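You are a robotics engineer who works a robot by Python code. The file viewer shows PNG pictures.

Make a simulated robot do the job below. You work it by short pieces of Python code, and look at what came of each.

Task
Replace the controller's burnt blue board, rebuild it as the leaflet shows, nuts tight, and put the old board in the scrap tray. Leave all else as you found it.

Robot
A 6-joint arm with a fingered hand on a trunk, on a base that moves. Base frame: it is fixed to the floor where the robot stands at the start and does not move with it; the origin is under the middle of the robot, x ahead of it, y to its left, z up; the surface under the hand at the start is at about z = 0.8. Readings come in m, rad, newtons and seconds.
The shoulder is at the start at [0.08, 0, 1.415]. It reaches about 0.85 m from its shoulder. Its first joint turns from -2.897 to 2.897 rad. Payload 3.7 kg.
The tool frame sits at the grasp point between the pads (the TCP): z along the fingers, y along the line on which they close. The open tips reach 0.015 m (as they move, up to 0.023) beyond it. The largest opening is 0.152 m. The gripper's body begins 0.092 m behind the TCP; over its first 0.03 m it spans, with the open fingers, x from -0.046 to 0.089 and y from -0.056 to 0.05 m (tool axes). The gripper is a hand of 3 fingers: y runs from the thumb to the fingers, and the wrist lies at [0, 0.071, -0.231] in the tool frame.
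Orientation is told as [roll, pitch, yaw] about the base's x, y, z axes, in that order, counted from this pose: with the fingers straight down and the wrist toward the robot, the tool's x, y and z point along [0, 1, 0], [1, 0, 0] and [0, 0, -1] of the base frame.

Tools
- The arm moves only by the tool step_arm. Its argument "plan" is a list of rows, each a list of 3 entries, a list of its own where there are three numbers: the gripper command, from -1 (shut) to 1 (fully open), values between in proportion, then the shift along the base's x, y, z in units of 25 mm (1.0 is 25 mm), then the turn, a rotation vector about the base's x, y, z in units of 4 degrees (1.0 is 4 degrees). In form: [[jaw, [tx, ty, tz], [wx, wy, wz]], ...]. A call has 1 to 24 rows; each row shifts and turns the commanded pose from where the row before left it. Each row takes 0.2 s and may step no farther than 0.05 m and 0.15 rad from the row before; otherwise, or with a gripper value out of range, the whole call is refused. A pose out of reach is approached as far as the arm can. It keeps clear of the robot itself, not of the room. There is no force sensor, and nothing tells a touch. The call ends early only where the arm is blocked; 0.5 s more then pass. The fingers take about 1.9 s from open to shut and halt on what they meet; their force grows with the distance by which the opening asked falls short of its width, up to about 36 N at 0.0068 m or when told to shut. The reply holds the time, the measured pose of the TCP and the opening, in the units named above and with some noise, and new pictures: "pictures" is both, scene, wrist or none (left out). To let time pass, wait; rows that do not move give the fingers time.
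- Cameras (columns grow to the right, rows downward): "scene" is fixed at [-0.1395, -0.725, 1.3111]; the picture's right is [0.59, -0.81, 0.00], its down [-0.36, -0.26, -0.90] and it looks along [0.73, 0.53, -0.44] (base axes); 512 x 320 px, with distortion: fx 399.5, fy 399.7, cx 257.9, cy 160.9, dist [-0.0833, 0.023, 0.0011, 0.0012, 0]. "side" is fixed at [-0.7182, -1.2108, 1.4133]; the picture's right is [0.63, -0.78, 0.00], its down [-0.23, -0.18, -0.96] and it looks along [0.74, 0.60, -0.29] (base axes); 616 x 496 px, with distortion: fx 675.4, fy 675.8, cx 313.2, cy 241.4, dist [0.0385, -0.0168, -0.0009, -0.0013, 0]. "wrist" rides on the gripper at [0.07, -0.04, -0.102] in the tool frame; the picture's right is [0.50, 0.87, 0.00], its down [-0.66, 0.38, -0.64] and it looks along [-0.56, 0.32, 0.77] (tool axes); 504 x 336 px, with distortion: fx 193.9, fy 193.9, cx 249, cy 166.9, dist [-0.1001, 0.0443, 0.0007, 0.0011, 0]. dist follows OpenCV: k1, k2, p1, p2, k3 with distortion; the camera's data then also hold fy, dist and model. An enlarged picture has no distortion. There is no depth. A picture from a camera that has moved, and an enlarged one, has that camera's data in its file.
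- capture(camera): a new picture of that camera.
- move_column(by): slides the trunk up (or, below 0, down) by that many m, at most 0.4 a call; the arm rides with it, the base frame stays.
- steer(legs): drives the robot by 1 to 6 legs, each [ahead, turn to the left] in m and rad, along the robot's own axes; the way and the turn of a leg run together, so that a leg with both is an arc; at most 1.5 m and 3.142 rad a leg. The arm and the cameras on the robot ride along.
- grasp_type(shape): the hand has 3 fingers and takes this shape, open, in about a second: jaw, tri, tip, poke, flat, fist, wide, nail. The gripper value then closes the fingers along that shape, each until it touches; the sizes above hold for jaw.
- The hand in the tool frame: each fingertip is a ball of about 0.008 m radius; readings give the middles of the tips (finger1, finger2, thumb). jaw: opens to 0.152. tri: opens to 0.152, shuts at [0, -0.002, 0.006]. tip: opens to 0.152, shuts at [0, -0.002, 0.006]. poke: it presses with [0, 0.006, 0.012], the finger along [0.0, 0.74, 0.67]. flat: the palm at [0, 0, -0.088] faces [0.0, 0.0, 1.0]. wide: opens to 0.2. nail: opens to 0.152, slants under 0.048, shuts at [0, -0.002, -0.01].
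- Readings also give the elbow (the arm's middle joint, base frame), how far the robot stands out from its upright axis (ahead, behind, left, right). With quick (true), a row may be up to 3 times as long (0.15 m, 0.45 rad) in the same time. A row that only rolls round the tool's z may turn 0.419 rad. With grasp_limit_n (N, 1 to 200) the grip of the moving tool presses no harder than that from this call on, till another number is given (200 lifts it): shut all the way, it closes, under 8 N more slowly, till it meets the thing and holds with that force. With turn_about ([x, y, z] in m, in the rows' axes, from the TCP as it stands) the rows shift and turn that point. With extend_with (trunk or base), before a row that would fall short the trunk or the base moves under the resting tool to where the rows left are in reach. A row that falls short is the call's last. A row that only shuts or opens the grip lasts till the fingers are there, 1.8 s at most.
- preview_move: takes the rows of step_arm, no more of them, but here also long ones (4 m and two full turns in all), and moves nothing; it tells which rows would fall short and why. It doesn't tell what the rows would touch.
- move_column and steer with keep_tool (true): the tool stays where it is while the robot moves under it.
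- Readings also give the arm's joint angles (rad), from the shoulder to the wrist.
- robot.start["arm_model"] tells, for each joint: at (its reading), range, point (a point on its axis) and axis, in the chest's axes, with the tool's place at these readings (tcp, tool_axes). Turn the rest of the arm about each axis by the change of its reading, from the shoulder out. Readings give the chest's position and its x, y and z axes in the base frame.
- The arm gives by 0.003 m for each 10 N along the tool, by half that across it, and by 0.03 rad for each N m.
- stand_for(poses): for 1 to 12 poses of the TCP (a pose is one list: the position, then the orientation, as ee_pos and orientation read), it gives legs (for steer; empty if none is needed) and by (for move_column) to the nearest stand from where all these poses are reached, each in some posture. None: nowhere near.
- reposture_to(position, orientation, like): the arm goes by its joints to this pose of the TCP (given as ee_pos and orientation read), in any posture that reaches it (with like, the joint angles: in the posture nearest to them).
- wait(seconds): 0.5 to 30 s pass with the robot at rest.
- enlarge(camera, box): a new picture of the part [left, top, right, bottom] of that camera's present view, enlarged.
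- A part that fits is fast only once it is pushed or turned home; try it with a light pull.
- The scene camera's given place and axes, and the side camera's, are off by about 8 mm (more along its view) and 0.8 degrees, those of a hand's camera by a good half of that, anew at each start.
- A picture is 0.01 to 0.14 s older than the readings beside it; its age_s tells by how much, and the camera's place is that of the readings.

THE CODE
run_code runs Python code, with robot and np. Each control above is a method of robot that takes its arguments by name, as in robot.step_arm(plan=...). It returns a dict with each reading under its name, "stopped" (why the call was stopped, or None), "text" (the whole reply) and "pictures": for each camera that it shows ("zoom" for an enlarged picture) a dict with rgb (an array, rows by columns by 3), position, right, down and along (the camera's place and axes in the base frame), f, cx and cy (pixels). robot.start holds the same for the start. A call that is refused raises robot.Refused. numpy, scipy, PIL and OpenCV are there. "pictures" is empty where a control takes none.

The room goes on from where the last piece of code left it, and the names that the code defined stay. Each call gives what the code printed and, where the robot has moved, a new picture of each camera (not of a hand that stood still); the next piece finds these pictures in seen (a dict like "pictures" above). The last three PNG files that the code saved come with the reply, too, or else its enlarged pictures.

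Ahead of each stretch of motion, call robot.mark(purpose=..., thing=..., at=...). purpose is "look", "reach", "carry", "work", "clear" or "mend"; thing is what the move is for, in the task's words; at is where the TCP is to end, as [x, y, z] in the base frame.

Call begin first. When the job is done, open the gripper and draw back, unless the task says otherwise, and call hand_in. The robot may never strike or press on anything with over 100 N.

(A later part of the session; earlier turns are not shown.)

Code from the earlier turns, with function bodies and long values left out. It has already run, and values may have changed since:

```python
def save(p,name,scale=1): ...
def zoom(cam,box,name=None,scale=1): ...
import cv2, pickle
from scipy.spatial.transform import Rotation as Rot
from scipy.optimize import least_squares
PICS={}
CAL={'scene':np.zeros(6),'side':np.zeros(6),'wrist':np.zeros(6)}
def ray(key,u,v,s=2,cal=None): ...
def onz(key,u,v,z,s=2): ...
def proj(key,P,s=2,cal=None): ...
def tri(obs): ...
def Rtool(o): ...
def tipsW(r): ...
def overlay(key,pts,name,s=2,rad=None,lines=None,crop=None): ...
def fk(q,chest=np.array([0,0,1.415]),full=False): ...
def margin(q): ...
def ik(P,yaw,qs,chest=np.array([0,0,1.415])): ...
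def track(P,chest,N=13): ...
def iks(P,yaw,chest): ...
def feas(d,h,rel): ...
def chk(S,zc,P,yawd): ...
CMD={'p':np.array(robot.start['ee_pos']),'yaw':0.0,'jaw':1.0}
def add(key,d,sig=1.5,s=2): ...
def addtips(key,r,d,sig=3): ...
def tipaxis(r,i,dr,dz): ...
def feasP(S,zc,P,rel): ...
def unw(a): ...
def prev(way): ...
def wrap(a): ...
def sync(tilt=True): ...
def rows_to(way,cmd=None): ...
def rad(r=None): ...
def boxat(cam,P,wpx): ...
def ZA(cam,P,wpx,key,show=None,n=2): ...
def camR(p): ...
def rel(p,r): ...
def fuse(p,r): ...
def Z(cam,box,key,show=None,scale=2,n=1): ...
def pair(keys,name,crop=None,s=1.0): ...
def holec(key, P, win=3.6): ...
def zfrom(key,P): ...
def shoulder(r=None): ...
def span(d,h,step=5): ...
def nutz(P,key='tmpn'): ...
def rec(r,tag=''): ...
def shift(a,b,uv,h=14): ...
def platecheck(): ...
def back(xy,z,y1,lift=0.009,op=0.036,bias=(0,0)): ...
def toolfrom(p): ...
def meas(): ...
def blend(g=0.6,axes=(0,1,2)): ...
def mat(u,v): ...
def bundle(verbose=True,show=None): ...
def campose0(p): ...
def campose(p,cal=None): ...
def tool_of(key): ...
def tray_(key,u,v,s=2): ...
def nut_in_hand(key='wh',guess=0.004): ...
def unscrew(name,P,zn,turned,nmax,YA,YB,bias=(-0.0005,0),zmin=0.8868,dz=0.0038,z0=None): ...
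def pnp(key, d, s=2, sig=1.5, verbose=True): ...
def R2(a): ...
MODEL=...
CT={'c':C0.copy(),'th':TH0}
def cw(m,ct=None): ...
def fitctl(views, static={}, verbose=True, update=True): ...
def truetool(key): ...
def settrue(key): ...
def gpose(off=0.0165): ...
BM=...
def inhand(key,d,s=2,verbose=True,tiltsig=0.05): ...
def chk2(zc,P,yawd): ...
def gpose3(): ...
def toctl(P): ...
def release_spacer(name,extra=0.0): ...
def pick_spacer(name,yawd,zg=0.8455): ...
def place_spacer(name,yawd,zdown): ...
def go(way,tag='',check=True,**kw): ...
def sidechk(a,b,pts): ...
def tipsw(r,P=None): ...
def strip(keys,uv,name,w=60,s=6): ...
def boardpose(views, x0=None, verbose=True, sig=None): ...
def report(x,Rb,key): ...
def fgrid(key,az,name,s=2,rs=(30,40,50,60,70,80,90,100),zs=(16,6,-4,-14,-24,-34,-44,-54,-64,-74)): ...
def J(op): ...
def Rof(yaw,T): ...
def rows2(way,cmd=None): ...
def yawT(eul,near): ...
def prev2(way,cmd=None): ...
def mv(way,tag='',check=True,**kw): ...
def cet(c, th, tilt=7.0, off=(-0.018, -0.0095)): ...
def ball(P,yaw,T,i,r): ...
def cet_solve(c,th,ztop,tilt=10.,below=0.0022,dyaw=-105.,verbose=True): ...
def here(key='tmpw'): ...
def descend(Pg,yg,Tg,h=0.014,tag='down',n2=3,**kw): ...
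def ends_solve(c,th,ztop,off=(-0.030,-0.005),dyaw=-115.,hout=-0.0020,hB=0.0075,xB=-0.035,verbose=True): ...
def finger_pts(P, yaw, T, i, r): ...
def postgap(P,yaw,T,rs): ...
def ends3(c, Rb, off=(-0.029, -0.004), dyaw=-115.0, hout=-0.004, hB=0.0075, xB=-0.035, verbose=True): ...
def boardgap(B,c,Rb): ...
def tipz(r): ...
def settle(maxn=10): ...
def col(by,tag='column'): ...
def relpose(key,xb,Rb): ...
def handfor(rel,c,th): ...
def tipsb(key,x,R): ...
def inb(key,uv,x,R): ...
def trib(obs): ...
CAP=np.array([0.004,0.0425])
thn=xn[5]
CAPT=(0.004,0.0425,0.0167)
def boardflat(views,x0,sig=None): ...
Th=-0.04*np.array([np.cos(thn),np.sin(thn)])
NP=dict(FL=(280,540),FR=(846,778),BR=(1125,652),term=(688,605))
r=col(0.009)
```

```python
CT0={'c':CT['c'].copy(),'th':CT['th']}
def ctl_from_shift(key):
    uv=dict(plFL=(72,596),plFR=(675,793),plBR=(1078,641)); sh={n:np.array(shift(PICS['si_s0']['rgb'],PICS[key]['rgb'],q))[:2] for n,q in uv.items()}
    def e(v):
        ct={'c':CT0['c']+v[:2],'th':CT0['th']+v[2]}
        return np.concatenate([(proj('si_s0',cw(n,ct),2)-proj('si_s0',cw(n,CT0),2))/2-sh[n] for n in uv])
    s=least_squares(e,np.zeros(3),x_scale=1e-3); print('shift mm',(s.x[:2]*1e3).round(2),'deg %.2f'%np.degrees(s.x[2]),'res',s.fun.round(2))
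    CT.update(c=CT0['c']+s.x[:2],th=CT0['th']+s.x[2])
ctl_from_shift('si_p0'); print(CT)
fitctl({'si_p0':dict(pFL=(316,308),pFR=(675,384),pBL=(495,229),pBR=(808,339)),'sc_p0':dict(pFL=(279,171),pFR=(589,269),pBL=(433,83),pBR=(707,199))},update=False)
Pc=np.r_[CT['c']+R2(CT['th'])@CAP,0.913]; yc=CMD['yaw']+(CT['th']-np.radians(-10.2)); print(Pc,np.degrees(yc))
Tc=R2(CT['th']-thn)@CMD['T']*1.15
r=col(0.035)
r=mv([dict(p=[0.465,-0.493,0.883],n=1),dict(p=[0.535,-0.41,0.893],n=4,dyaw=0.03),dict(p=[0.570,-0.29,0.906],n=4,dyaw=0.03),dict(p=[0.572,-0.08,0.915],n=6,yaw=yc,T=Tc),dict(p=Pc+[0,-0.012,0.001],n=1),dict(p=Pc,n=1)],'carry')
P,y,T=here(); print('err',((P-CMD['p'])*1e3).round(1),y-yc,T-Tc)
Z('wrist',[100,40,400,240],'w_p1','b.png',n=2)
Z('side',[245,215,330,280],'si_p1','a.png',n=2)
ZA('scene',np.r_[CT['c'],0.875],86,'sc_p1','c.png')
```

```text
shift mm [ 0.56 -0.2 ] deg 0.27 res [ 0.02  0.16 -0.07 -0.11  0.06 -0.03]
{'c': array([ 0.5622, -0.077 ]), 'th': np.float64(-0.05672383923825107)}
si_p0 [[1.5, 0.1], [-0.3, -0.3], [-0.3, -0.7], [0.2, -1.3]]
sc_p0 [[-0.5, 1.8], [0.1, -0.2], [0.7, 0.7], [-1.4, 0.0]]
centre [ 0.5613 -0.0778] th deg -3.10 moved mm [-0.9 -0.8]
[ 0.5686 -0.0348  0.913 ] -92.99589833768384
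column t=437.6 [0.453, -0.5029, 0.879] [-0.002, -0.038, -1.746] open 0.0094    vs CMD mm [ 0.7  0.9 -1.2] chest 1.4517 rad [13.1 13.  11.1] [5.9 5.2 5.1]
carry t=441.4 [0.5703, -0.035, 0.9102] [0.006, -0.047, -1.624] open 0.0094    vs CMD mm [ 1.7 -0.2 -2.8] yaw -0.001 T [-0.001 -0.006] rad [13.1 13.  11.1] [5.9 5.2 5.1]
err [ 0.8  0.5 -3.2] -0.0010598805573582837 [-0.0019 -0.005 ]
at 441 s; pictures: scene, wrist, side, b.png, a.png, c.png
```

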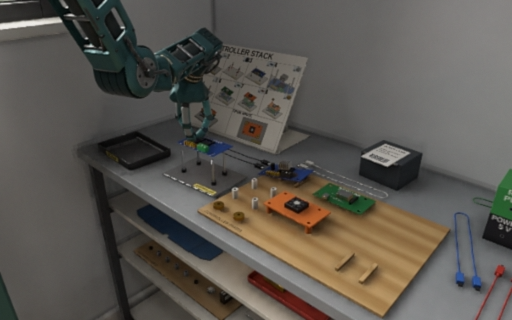

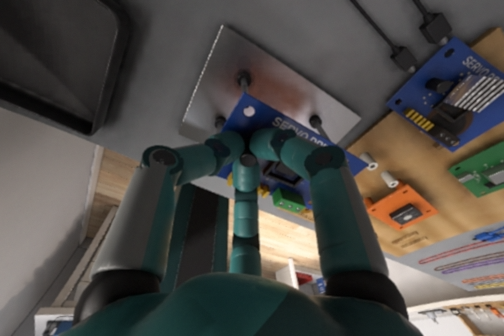

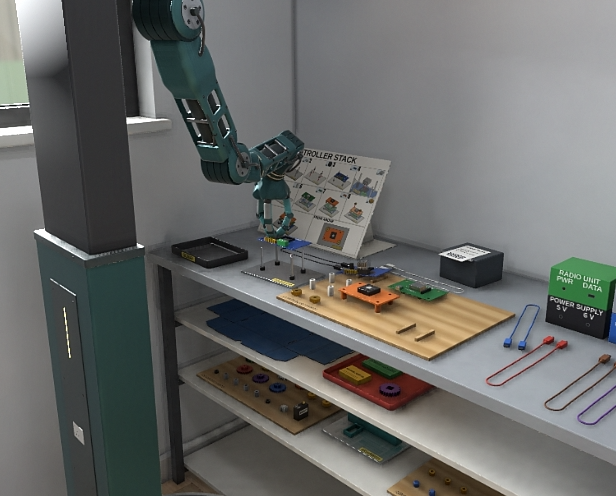

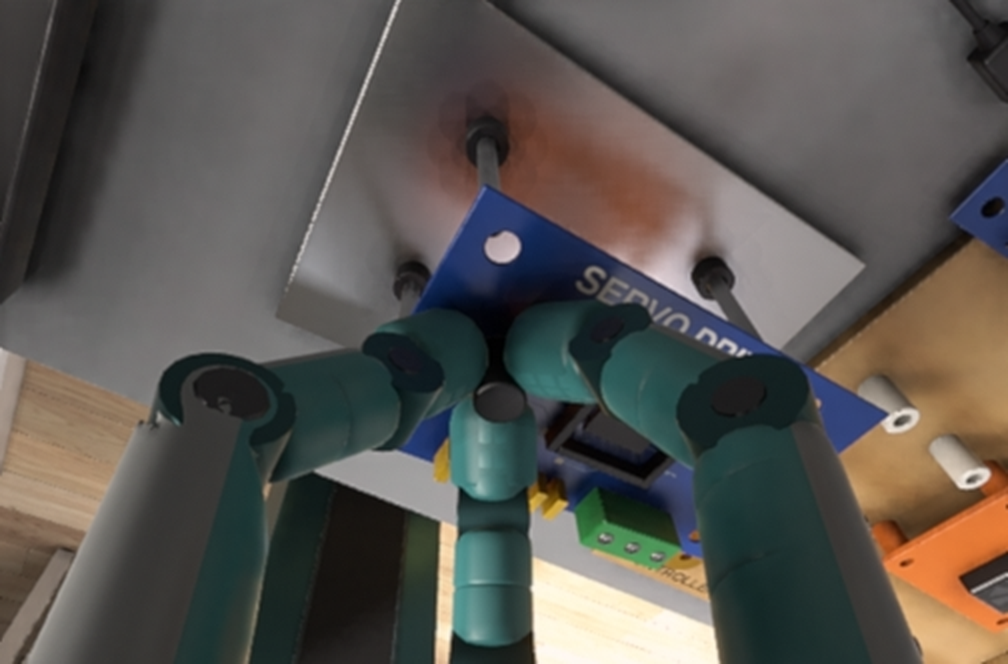

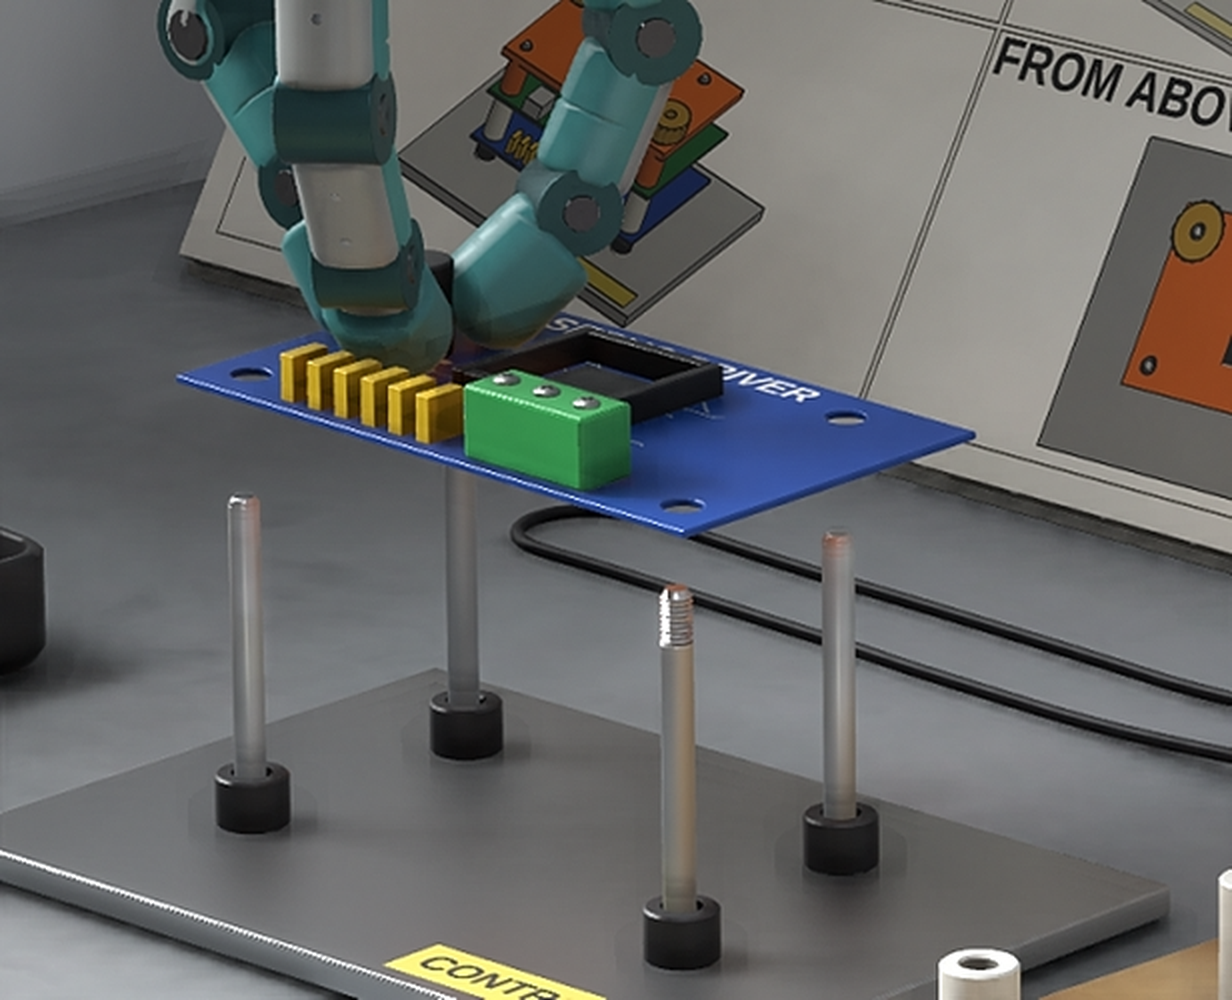

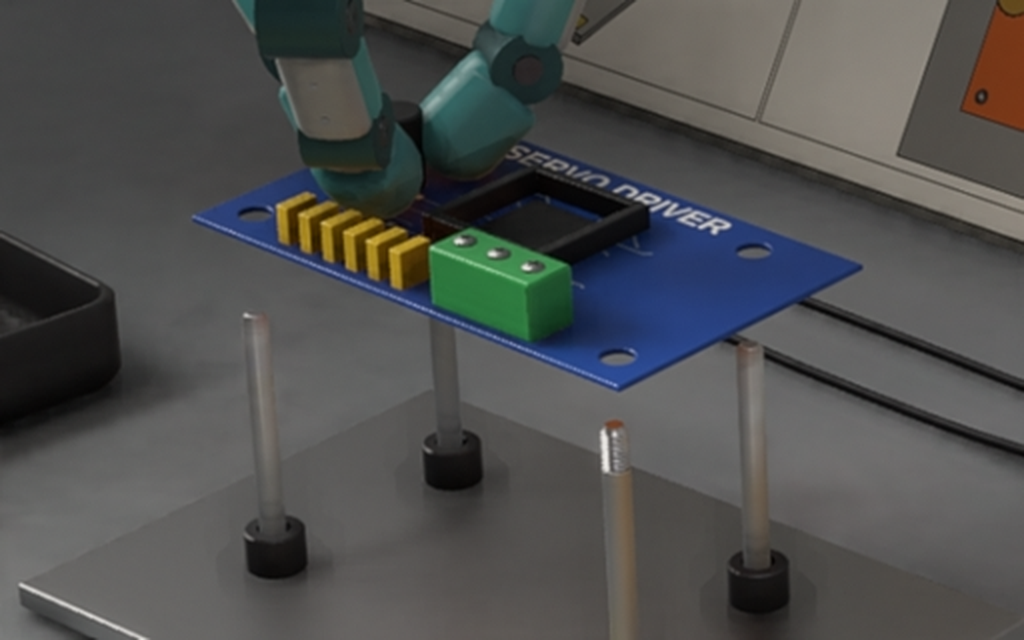

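```python
for n in ['FL','FR','BL','BR']: MODEL['s'+n]=np.r_[MODEL['p'+n][:2],0.8178]
def relfit(views,x0,verbose=True,tiltsig=0.05,bm=None):
    # views: {key:(board points, controller points)}; board pose with per-view nuisance corrections
    bm=bm or BM; keys=list(views); nn=[6 if PICS[k]['cam']=='wrist' else 2 for k in keys]; off=np.r_[6,6+np.cumsum(nn)]
    def pr(k,X,v):
        p=PICS[k]; o,R=campose0(p); c=CAL[p['cam']].copy()
        if len(v)==6: c=c+v
        o=o+R@c[:3]; R=R@cv2.Rodrigues(c[3:])[0]; q=(X-o)@R
        uv=(q[:,:2]/q[:,2:]*p['f']+[p['cx'],p['cy']]+.5)*2-.5
        return uv+(v*1e3 if len(v)==2 else 0)
    def f(x,det=False):
        R=Rot.from_euler('xyz',x[3:6]).as_matrix(); res=[]
        for i,k in enumerate(keys):
            b,c=views[k]; X=[x[:3]+R@np.array(bm[n] if isinstance(n,str) else n) for n in b]+[cw(n) for n in c]
            v=x[off[i]:off[i+1]]; e=pr(k,np.array(X),v)-np.array(list(b.values())+list(c.values()),float)
            if det: print('  ',k,np.round(e,1).tolist())
            res+= [e.ravel()/1.2, v/(np.array([.001]*3+[.003]*3) if len(v)==6 else 0.004)]
        return np.r_[np.concatenate(res),x[3:5]/tiltsig]
    s=least_squares(f,np.r_[x0[:6],np.zeros(sum(nn))],x_scale=1e-3,loss='soft_l1',f_scale=2); x=s.x; R=Rot.from_euler('xyz',x[3:6]).as_matrix()
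    if verbose:
        f(x,True); sd=np.sqrt(np.diag(np.linalg.inv(s.jac.T@s.jac)))[:6]*[1e3,1e3,1e3,57,57,57]
        print('centre-CT mm',((x[:2]-CT['c'])*1e3).round(2),'z %.4f'%x[2],'roll pitch dyaw deg',np.degrees([x[3],x[4],x[5]-CT['th']]).round(2),'sd',sd.round(2))
        for n in ['FL','FR','BL','BR']: h=x[:3]+R@np.array(bm['h'+n]); print('   ',n,((h-cw('p'+n))*1e3).round(1))
    return x[:6],R
print(BM['hFL'])
V={'si_p1':(dict(cFL=(177,375),cFR=(686,532),cBR=(976,433),hFL=(250,373),hFR=(683,506),hBR=(846,417)),dict(pFL=(241,497),pFR=(676,589),pBR=(836,535))),
   'sc_p1':(dict(cFL=(192,216),cFR=(620,386),cBR=(862,266),hFL=(255,213),hFR=(618,357),hBR=(754,251)),dict(pFL=(255,316),pFR=(614,425),pBR=(749,344))),
   'w_p1':({'cBL':(486,185),'hBL':(503,247),'cBR':(888,414),CAPT:(499,402)},dict(plFL=(277,315),plBR=(864,266),sBL=(487,144),sFL=(412,283),sBR=(714,279)))}
xb,Rb=relfit(V,np.r_[CT['c'],0.893,0,0,CT['th']])
```

```text
(-0.0278, 0.055, 0)
   si_p1 [[-1.1, -1.1], [-0.3, -0.3], [-1.1, -0.5], [2.0, 0.4], [0.2, -0.0], [-0.9, 0.4], [2.3, 0.9], [-1.4, 0.7], [0.9, -0.7]]
   sc_p1 [[0.6, -0.3], [0.5, 0.9], [-0.2, -0.4], [1.6, 0.7], [0.1, -0.3], [-1.2, 0.3], [-0.2, -2.2], [-0.8, 0.2], [-0.4, 0.7]]
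   w_p1 [[-1.4, 0.8], [-0.0, 1.4], [0.6, 0.0], [2.0, -6.7], [-1.7, -3.0], [0.4, -2.3], [-0.2, 0.5], [-0.7, 2.9], [1.2, 1.9]]
centre-CT mm [ 2.51 -0.31] z 0.8942 roll pitch dyaw deg [ 1.31 -0.77 -0.3 ] sd [0.27 0.24 0.17 0.09 0.15 0.1 ]
    FL [ 3.  -0.2 23.2]
    FR [ 2.5 -0.2 14.9]
    BL [ 2.6 -0.5 18.2]
    BR [ 2.1 -0.4 21.8]
at 441 s; pictures: none, as the robot has not moved
```

```python
def correction(xb,Rb,key,c,th):
    P,E=truetool(key); Rd=Rot.from_rotvec([0,0,th]).as_matrix(); dR=Rd@Rb.T
    Pn=np.array(c)+dR@(P-xb[:3]); y,T=yawT((Rot.from_matrix(dR)*Rof(CMD['yaw'],CMD['T'])).as_euler('xyz'),CMD['yaw'])
    print('correction mm',((Pn-P)*1e3).round(2),'yaw %.4f'%(y-CMD['yaw']),'T',(T-CMD['T']).round(4))
    return dict(p=CMD['p']+Pn-P,yaw=y,T=T)
w=correction(xb,Rb,'w_p1',np.r_[CT['c'],0.8835],CT['th']); w['n']=4
r=mv([w],'align')
Z('wrist',[160,60,400,220],'w_p2','b.png',n=2)
Z('side',[250,225,320,270],'si_p2','a.png',n=2)
ZA('scene',np.r_[CT['c'],0.878],70,'sc_p2','c.png')
```

```text
correction mm [ -2.5    0.67 -11.68] yaw 0.0053 T [-0.0221  0.0145]
align t=442.6 [0.5659, -0.0328, 0.8993] [-0.013, -0.063, -1.615] open 0.0103    vs CMD mm [-0.2  1.3 -2. ] yaw 0.002 T [ 0.006 -0.001] rad [13.1 11.2 11.1] [5.9 5.4 5.1]
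at 443 s; pictures: scene, wrist, side, b.png, a.png, c.png
```

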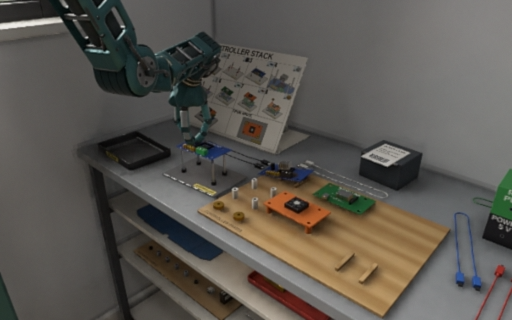

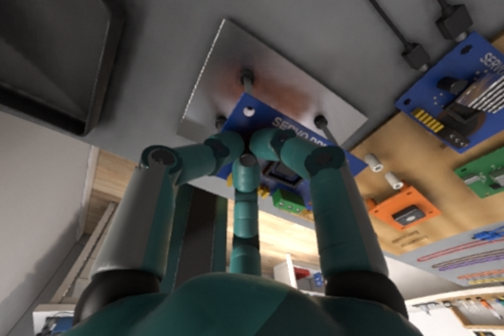

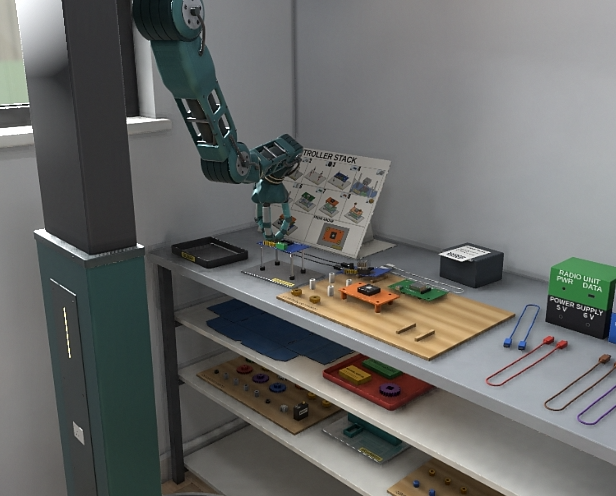

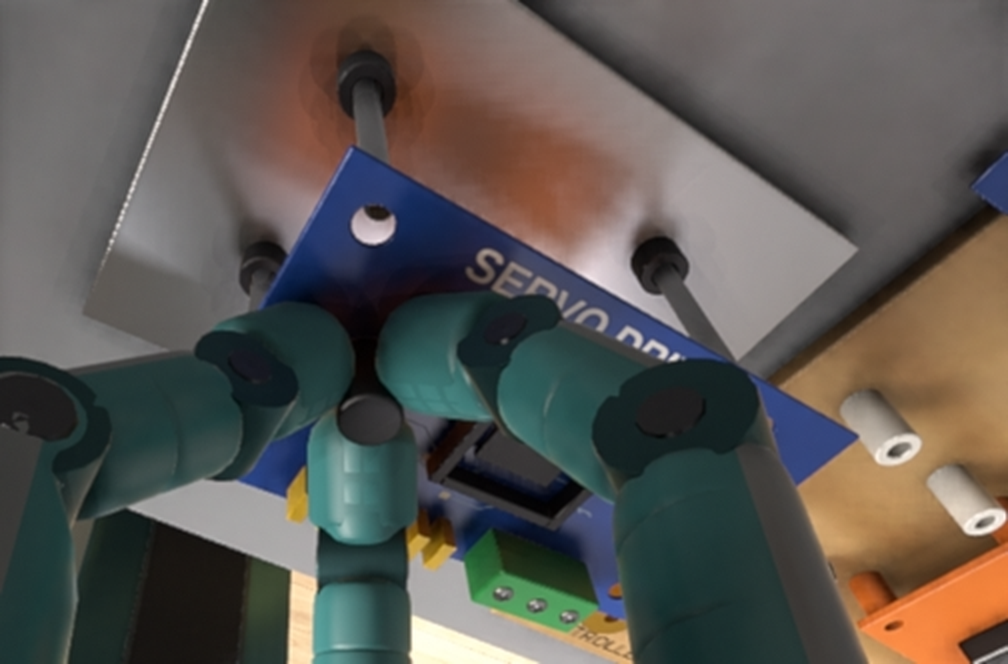

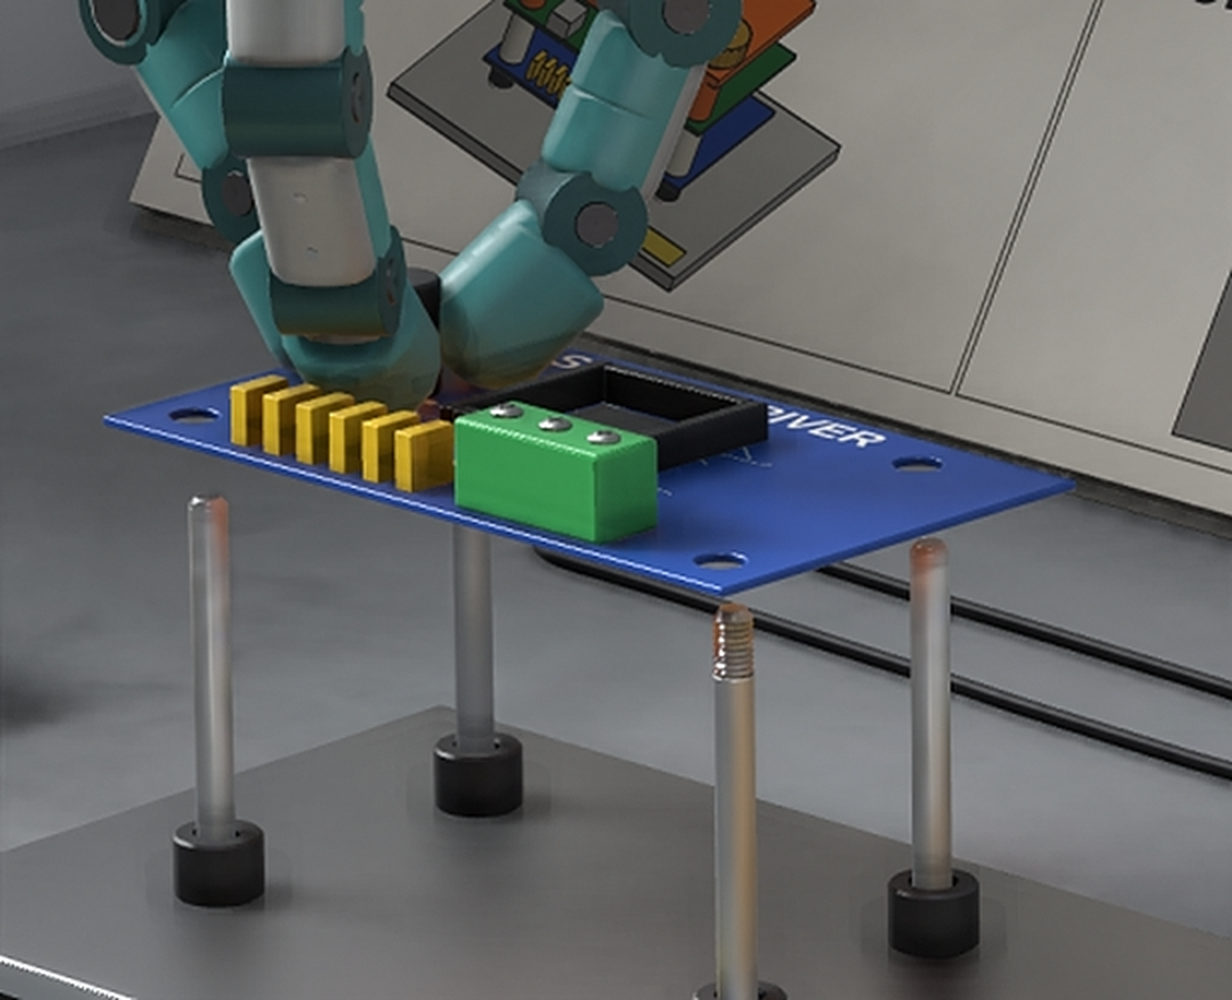

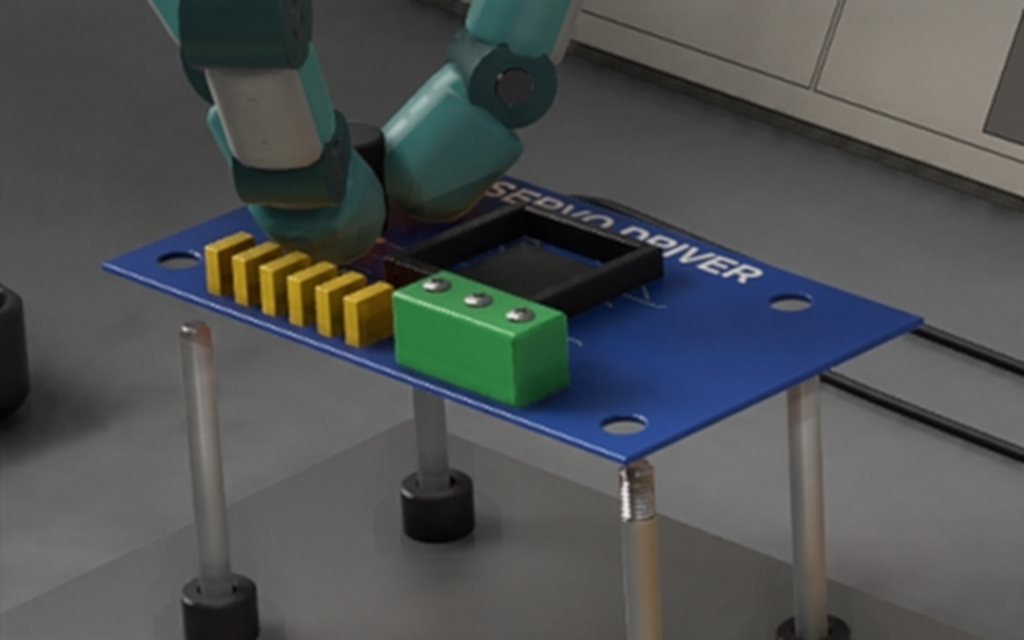

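```python
V={'si_p2':(dict(cFL=(104,417),cFR=(724,591),cBR=(1076,483),hFL=(194,415),hFR=(720,561),hBR=(918,464)),dict(pFL=(206,498),pFR=(733,609),pBR=(928,544))),
   'sc_p2':(dict(cFL=(102,264),cFR=(627,458),cBR=(923,319),hFL=(179,260),hFR=(624,424),hBR=(791,302)),dict(pFL=(194,326),pFR=(636,466))),
   'w_p2':({'cBL':(353,146),'hBL':(374,224),'cBR':(858,436)},dict(plFL=(83,314),plBR=(858,248),pBL=(377,211),sBL=(366,89),sFL=(263,269),sBR=(662,270)))}
xb,Rb=relfit(V,np.r_[CT['c'],0.8835,0,0,CT['th']])
```

```text
si_p2 [[0.4, -0.6], [-0.2, -1.4], [-1.6, -1.4], [2.8, 1.0], [0.6, 0.4], [-1.3, 1.0], [1.3, 0.6], [-2.0, 1.1], [0.1, -1.2]]
   sc_p2 [[0.7, -1.2], [-0.1, 1.0], [0.2, 0.1], [2.3, 0.4], [0.0, 0.2], [-1.4, 0.8], [0.1, 0.4], [-1.5, -2.7]]
   w_p2 [[-2.0, -0.2], [-0.1, 1.0], [0.9, -0.1], [-0.3, -4.9], [-1.1, -0.5], [3.0, -5.5], [-0.4, 2.0], [0.1, 7.8], [1.0, 0.7]]
centre-CT mm [-0.98  1.05] z 0.8845 roll pitch dyaw deg [-0.1   0.93 -0.12] sd [0.22 0.2  0.14 0.08 0.14 0.08]
    FL [-0.7  1.1 13. ]
    FR [-0.9  1.1  7.4]
    BL [-1.1  1.   6.3]
    BR [-1.3  1.  12.3]
at 443 s; pictures: none, as the robot has not moved
```

```python
r=mv([dict(dp=[0.0008,-0.0011,-0.0032],dT=[0,-0.006],n=2)],'align')
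Z('wrist',[215,85,285,135],'w_p3','b.png',n=2)
Z('side',[250,225,320,270],'si_p3','a.png',n=2)
ZA('scene',np.r_[CT['c'],0.878],70,'sc_p3','c.png')
SP2=dict(cFL=(125,417),hFL=(194,415),hFR=(720,561),hBR=(918,464),term=(555,430)); sidechk('si_p2','si_p3',SP2)
```

```text
align t=443.4 [0.5681, -0.0339, 0.8955] [-0.009, -0.07, -1.616] open 0.0103    vs CMD mm [ 1.2  1.3 -2.6] yaw 0.001 T [-0.001  0.001] rad [13.1 11.2 11.1] [5.9 5.4 5.1]
{'cFL': [11.0, 12.0, 0.9], 'hFL': [5.41, 10.09, 0.89], 'hFR': [5.92, 8.88, 0.94], 'hBR': [5.97, 7.98, 0.91], 'term': [4.96, 9.23, 0.97]}
at 443 s; pictures: scene, wrist, side, b.png, a.png, c.png
```

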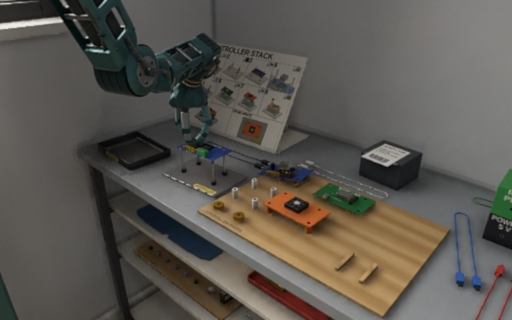

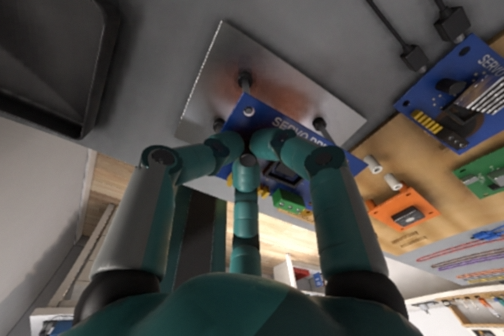

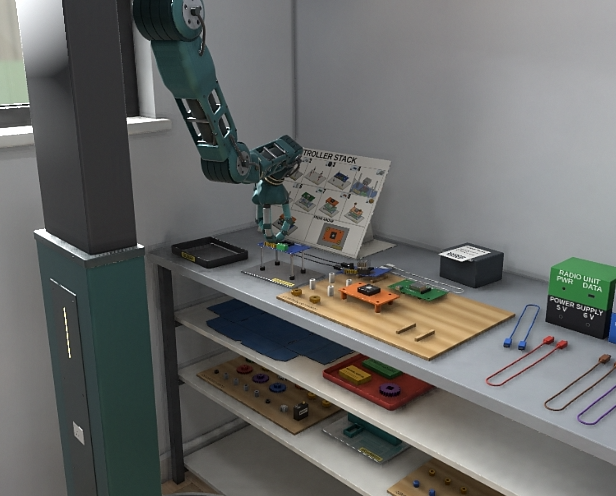

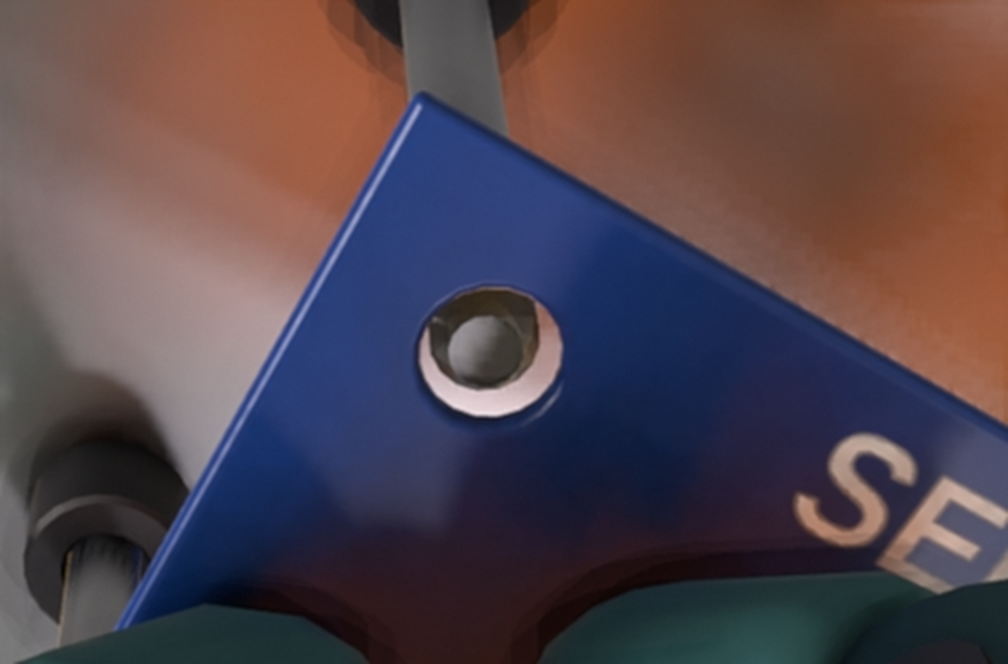

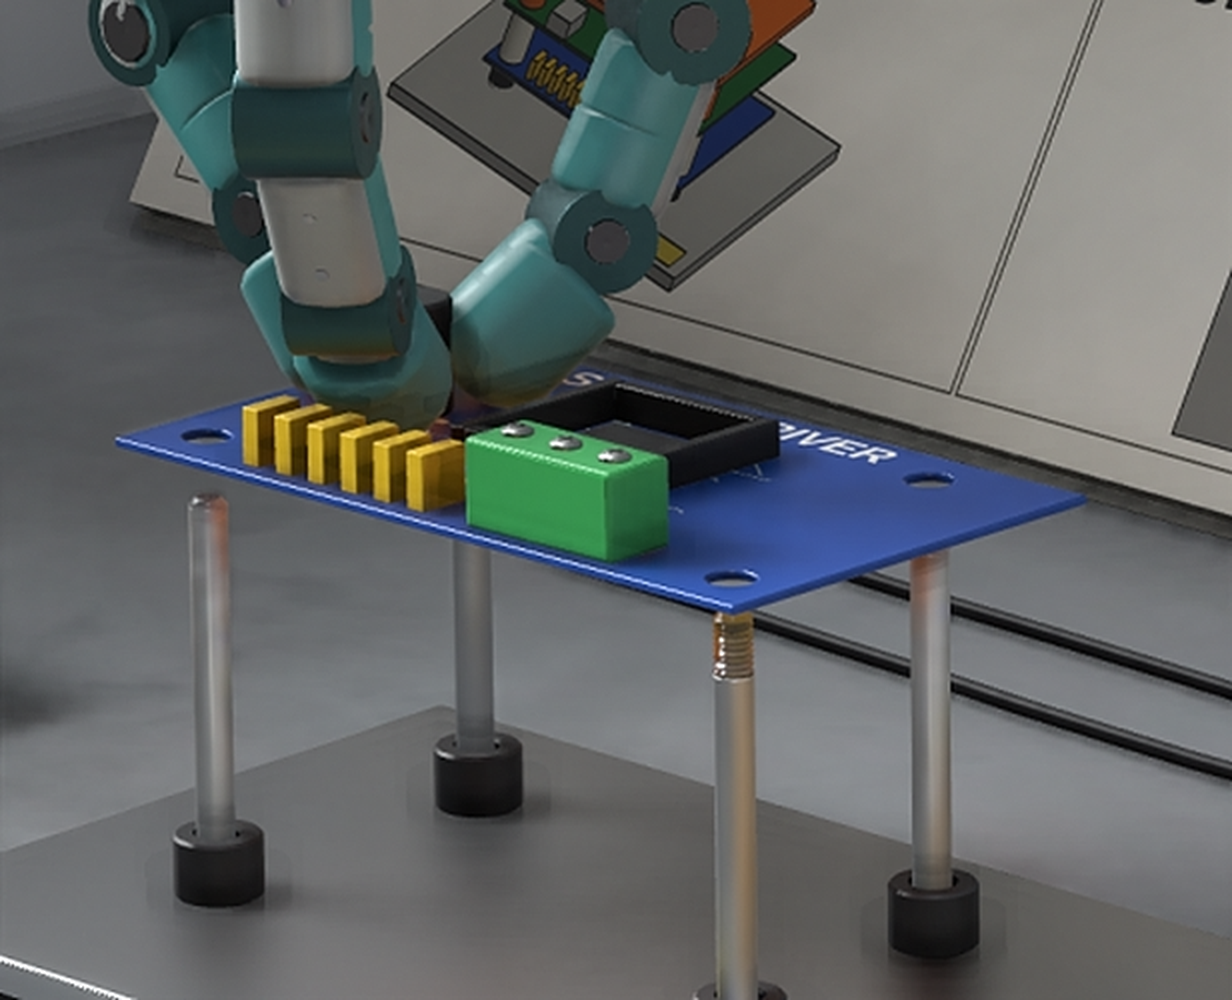

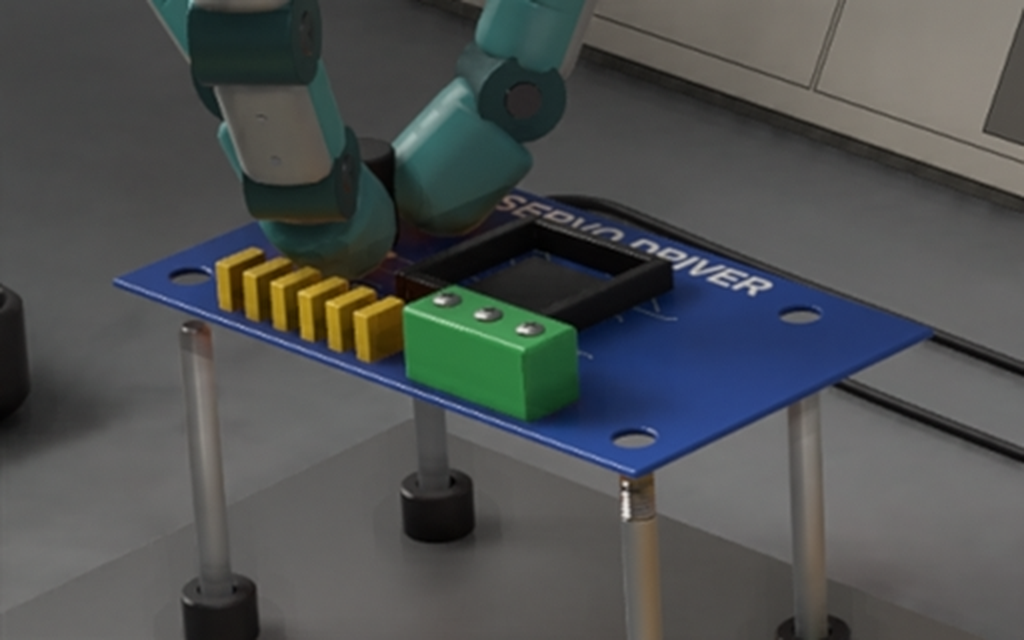

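```python
r=mv([dict(dp=[-0.0005,-0.0003,-0.002],n=1),dict(dp=[0,0,-0.010],n=4)],'thread')
Z('wrist',[160,60,400,220],'w_p4','b.png',n=2)
Z('side',[250,228,320,280],'si_p4','a.png',n=2)
sidechk('w_p2','w_p4',dict(cBL=(355,160),cBR=(845,436),term=(537,605),txt=(520,280)))
```

```text
thread t=444.8 [0.5665, -0.0335, 0.885] [-0.009, -0.07, -1.616] open 0.0101    vs CMD mm [ 0.1  2.  -1.1] yaw 0.001 T [-0.001  0.001] rad [13.1 11.2 11.1] [5.9 5.4 5.1]
{'cBL': [-5.89, 10.25, 0.84], 'cBR': [0.67, 0.96, 0.92], 'term': [0.07, 0.36, 0.97], 'txt': [0.01, -0.01, 0.99]}
at 445 s; pictures: scene, wrist, side, b.png, a.png
```

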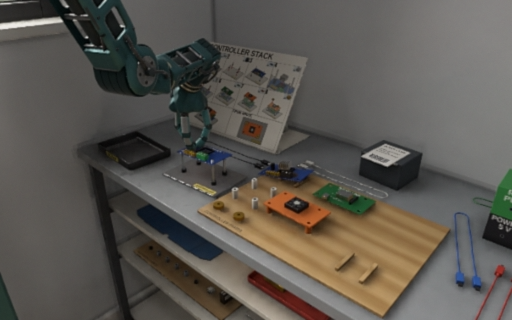

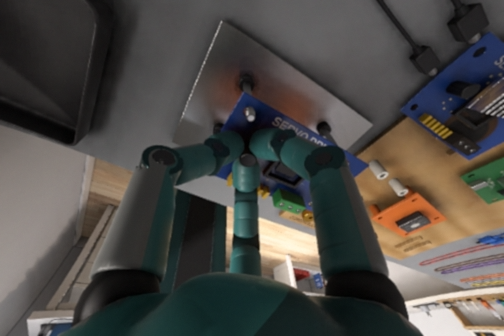

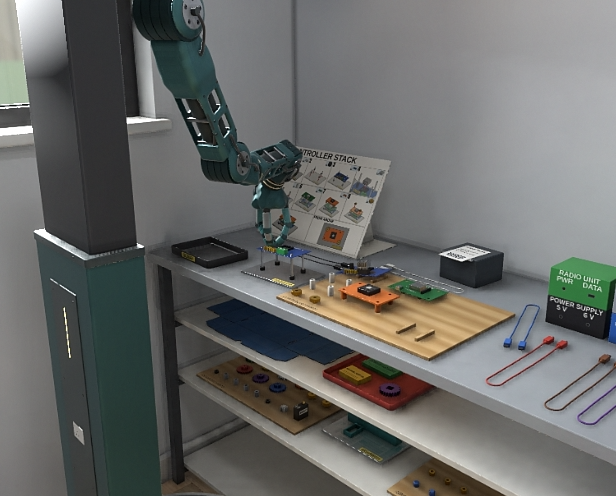

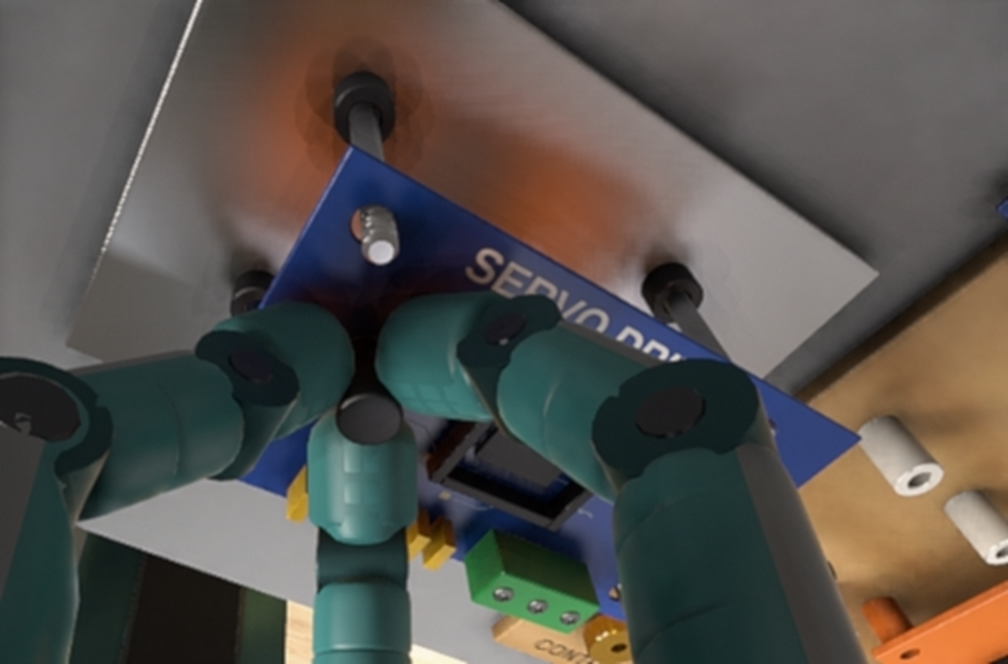

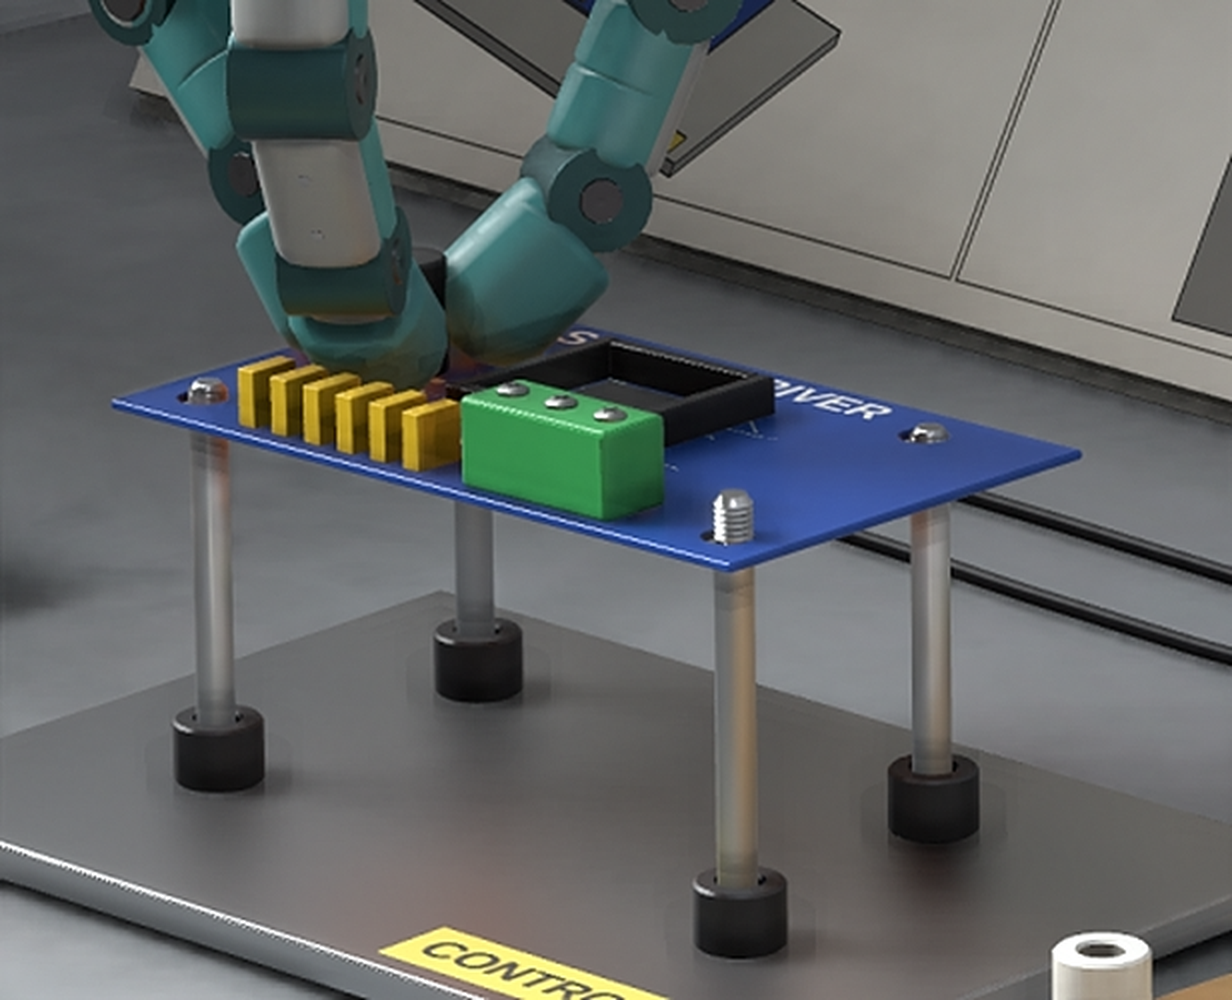

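```python
r=mv([dict(dp=[0.0002,-0.0005,-0.006],n=2)],'lower')
WC=dict(cBR=(845,436),term=(537,605),txt=(520,280))
Z('wrist',[160,60,400,220],'w_p5',show=False); sidechk('w_p2','w_p5',WC)
r=col(-0.020)
Z('wrist',[160,60,400,220],'w_p5','b.png'); sidechk('w_p2','w_p5',WC)
Z('side',[250,240,320,292],'si_p5','a.png')
```

```text
lower t=445.4 [0.5662, -0.0352, 0.8786] [-0.01, -0.071, -1.619] open 0.0101    vs CMD mm [-0.4  0.8 -1.5] yaw -0.002 T [-0.002  0.002] rad [13.1 11.2 11.1] [5.9 5.4 5.1]
{'cBR': [0.72, 1.17, 0.92], 'term': [0.69, 0.79, 0.93], 'txt': [0.03, 0.05, 0.99]}
column t=446.3 [0.5671, -0.0347, 0.8578] [-0.008, -0.071, -1.617] open 0.0101    vs CMD mm [ 0.5  1.3 -2.3] chest 1.4309 rad [13.1 11.2 11.1] [5.9 5.4 5.1]
{'cBR': [-7.94, 7.89, 0.51], 'term': [0.23, -0.02, 0.99], 'txt': [-0.06, -0.12, 0.96]}
at 446 s; pictures: scene, wrist, side, b.png, a.png
```

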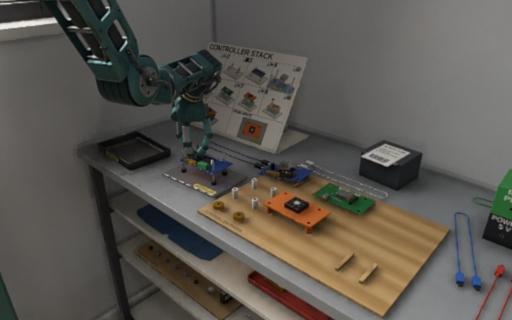

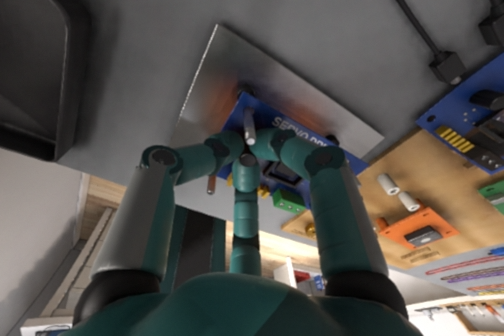

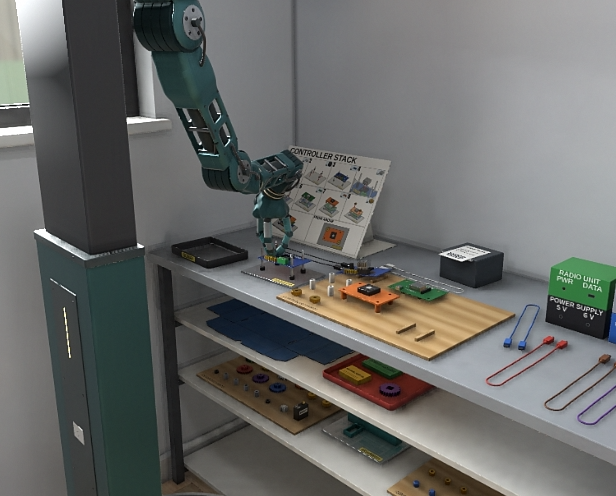

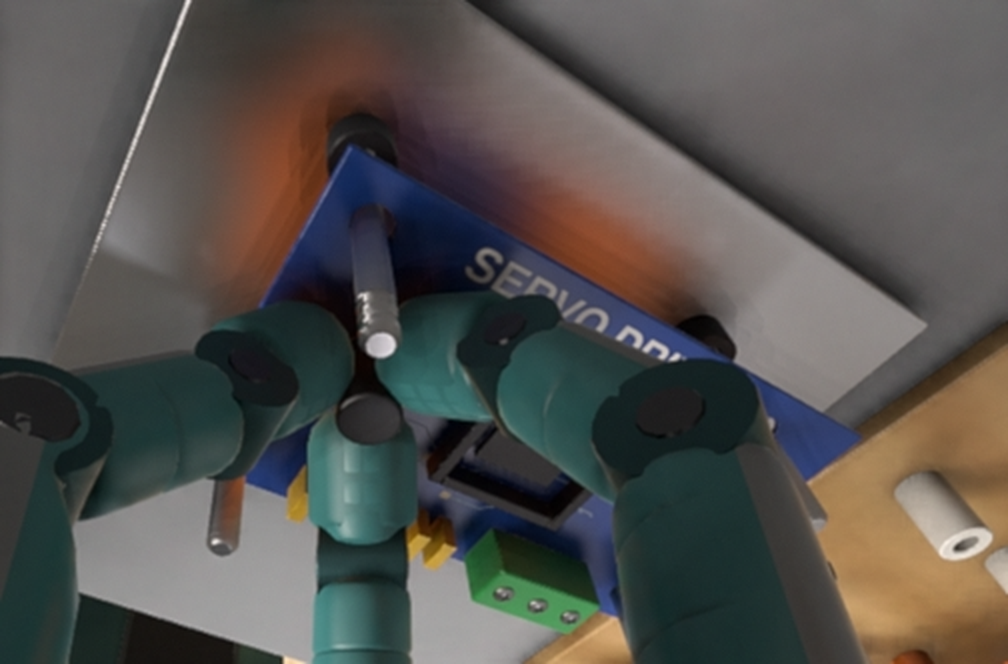

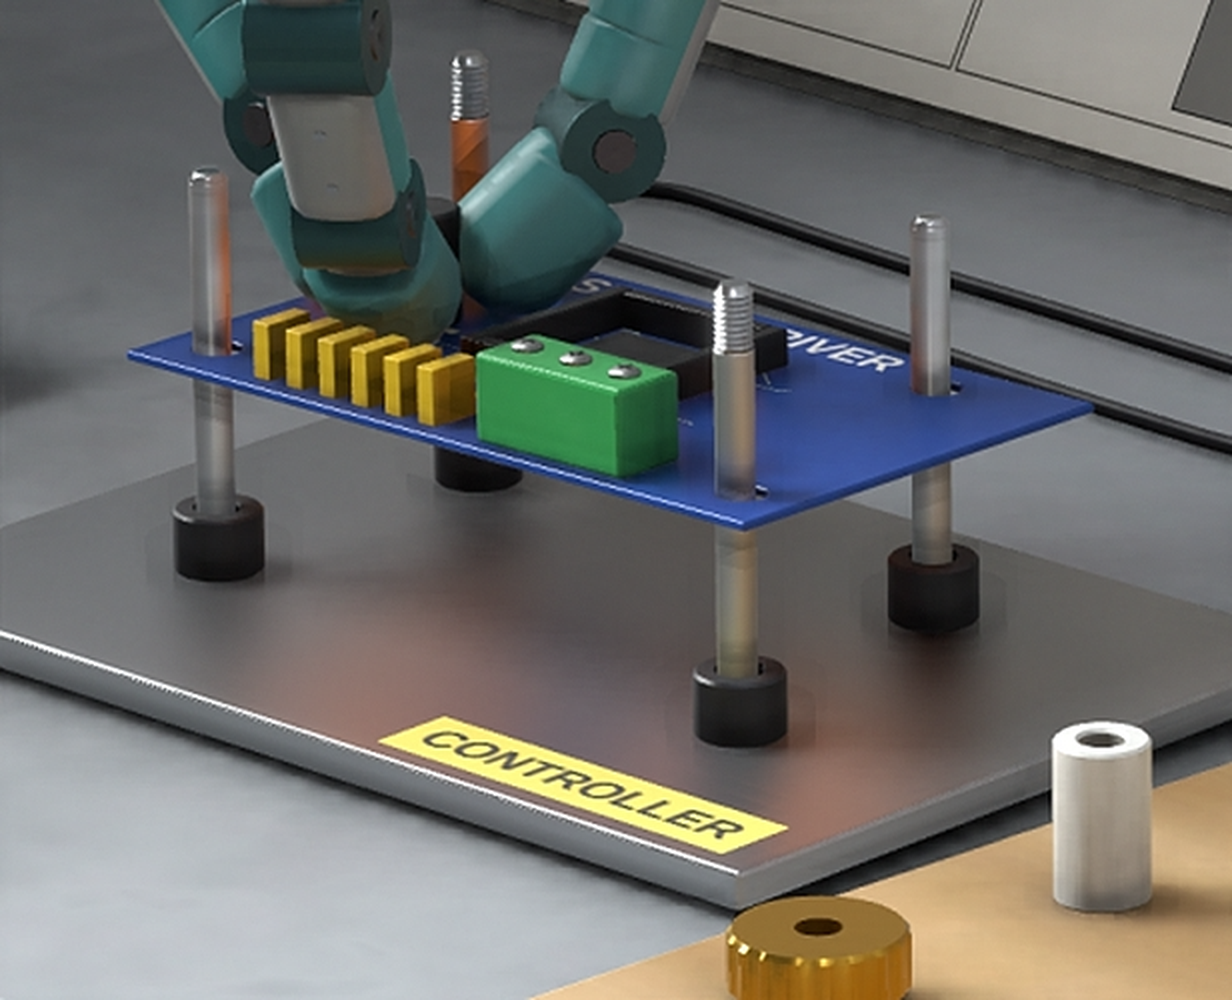

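```python
r=col(-0.0238)
Z('wrist',[160,60,400,220],'w_p6',show=False); sidechk('w_p2','w_p6',WC)
Z('side',[245,238,325,302],'si_p6','a.png'); sidechk('si_c3','si_p6',dict(FL=(200,440),FR=(716,606)))
```

```text
column t=447.3 [0.5676, -0.0355, 0.8357] [-0.008, -0.071, -1.617] open 0.0096    vs CMD mm [ 1.   0.5 -0.6] chest 1.4085 rad [13.1 11.8 11.1] [5.9 7.  5.1]
{'cBR': [0.4, -0.49, 0.96], 'term': [0.17, -1.19, 0.96], 'txt': [-0.16, 0.05, 0.93]}
{'FL': [1.81, 0.09, 0.94], 'FR': [3.26, -3.07, 0.96]}
at 447 s; pictures: scene, wrist, side, a.png
```

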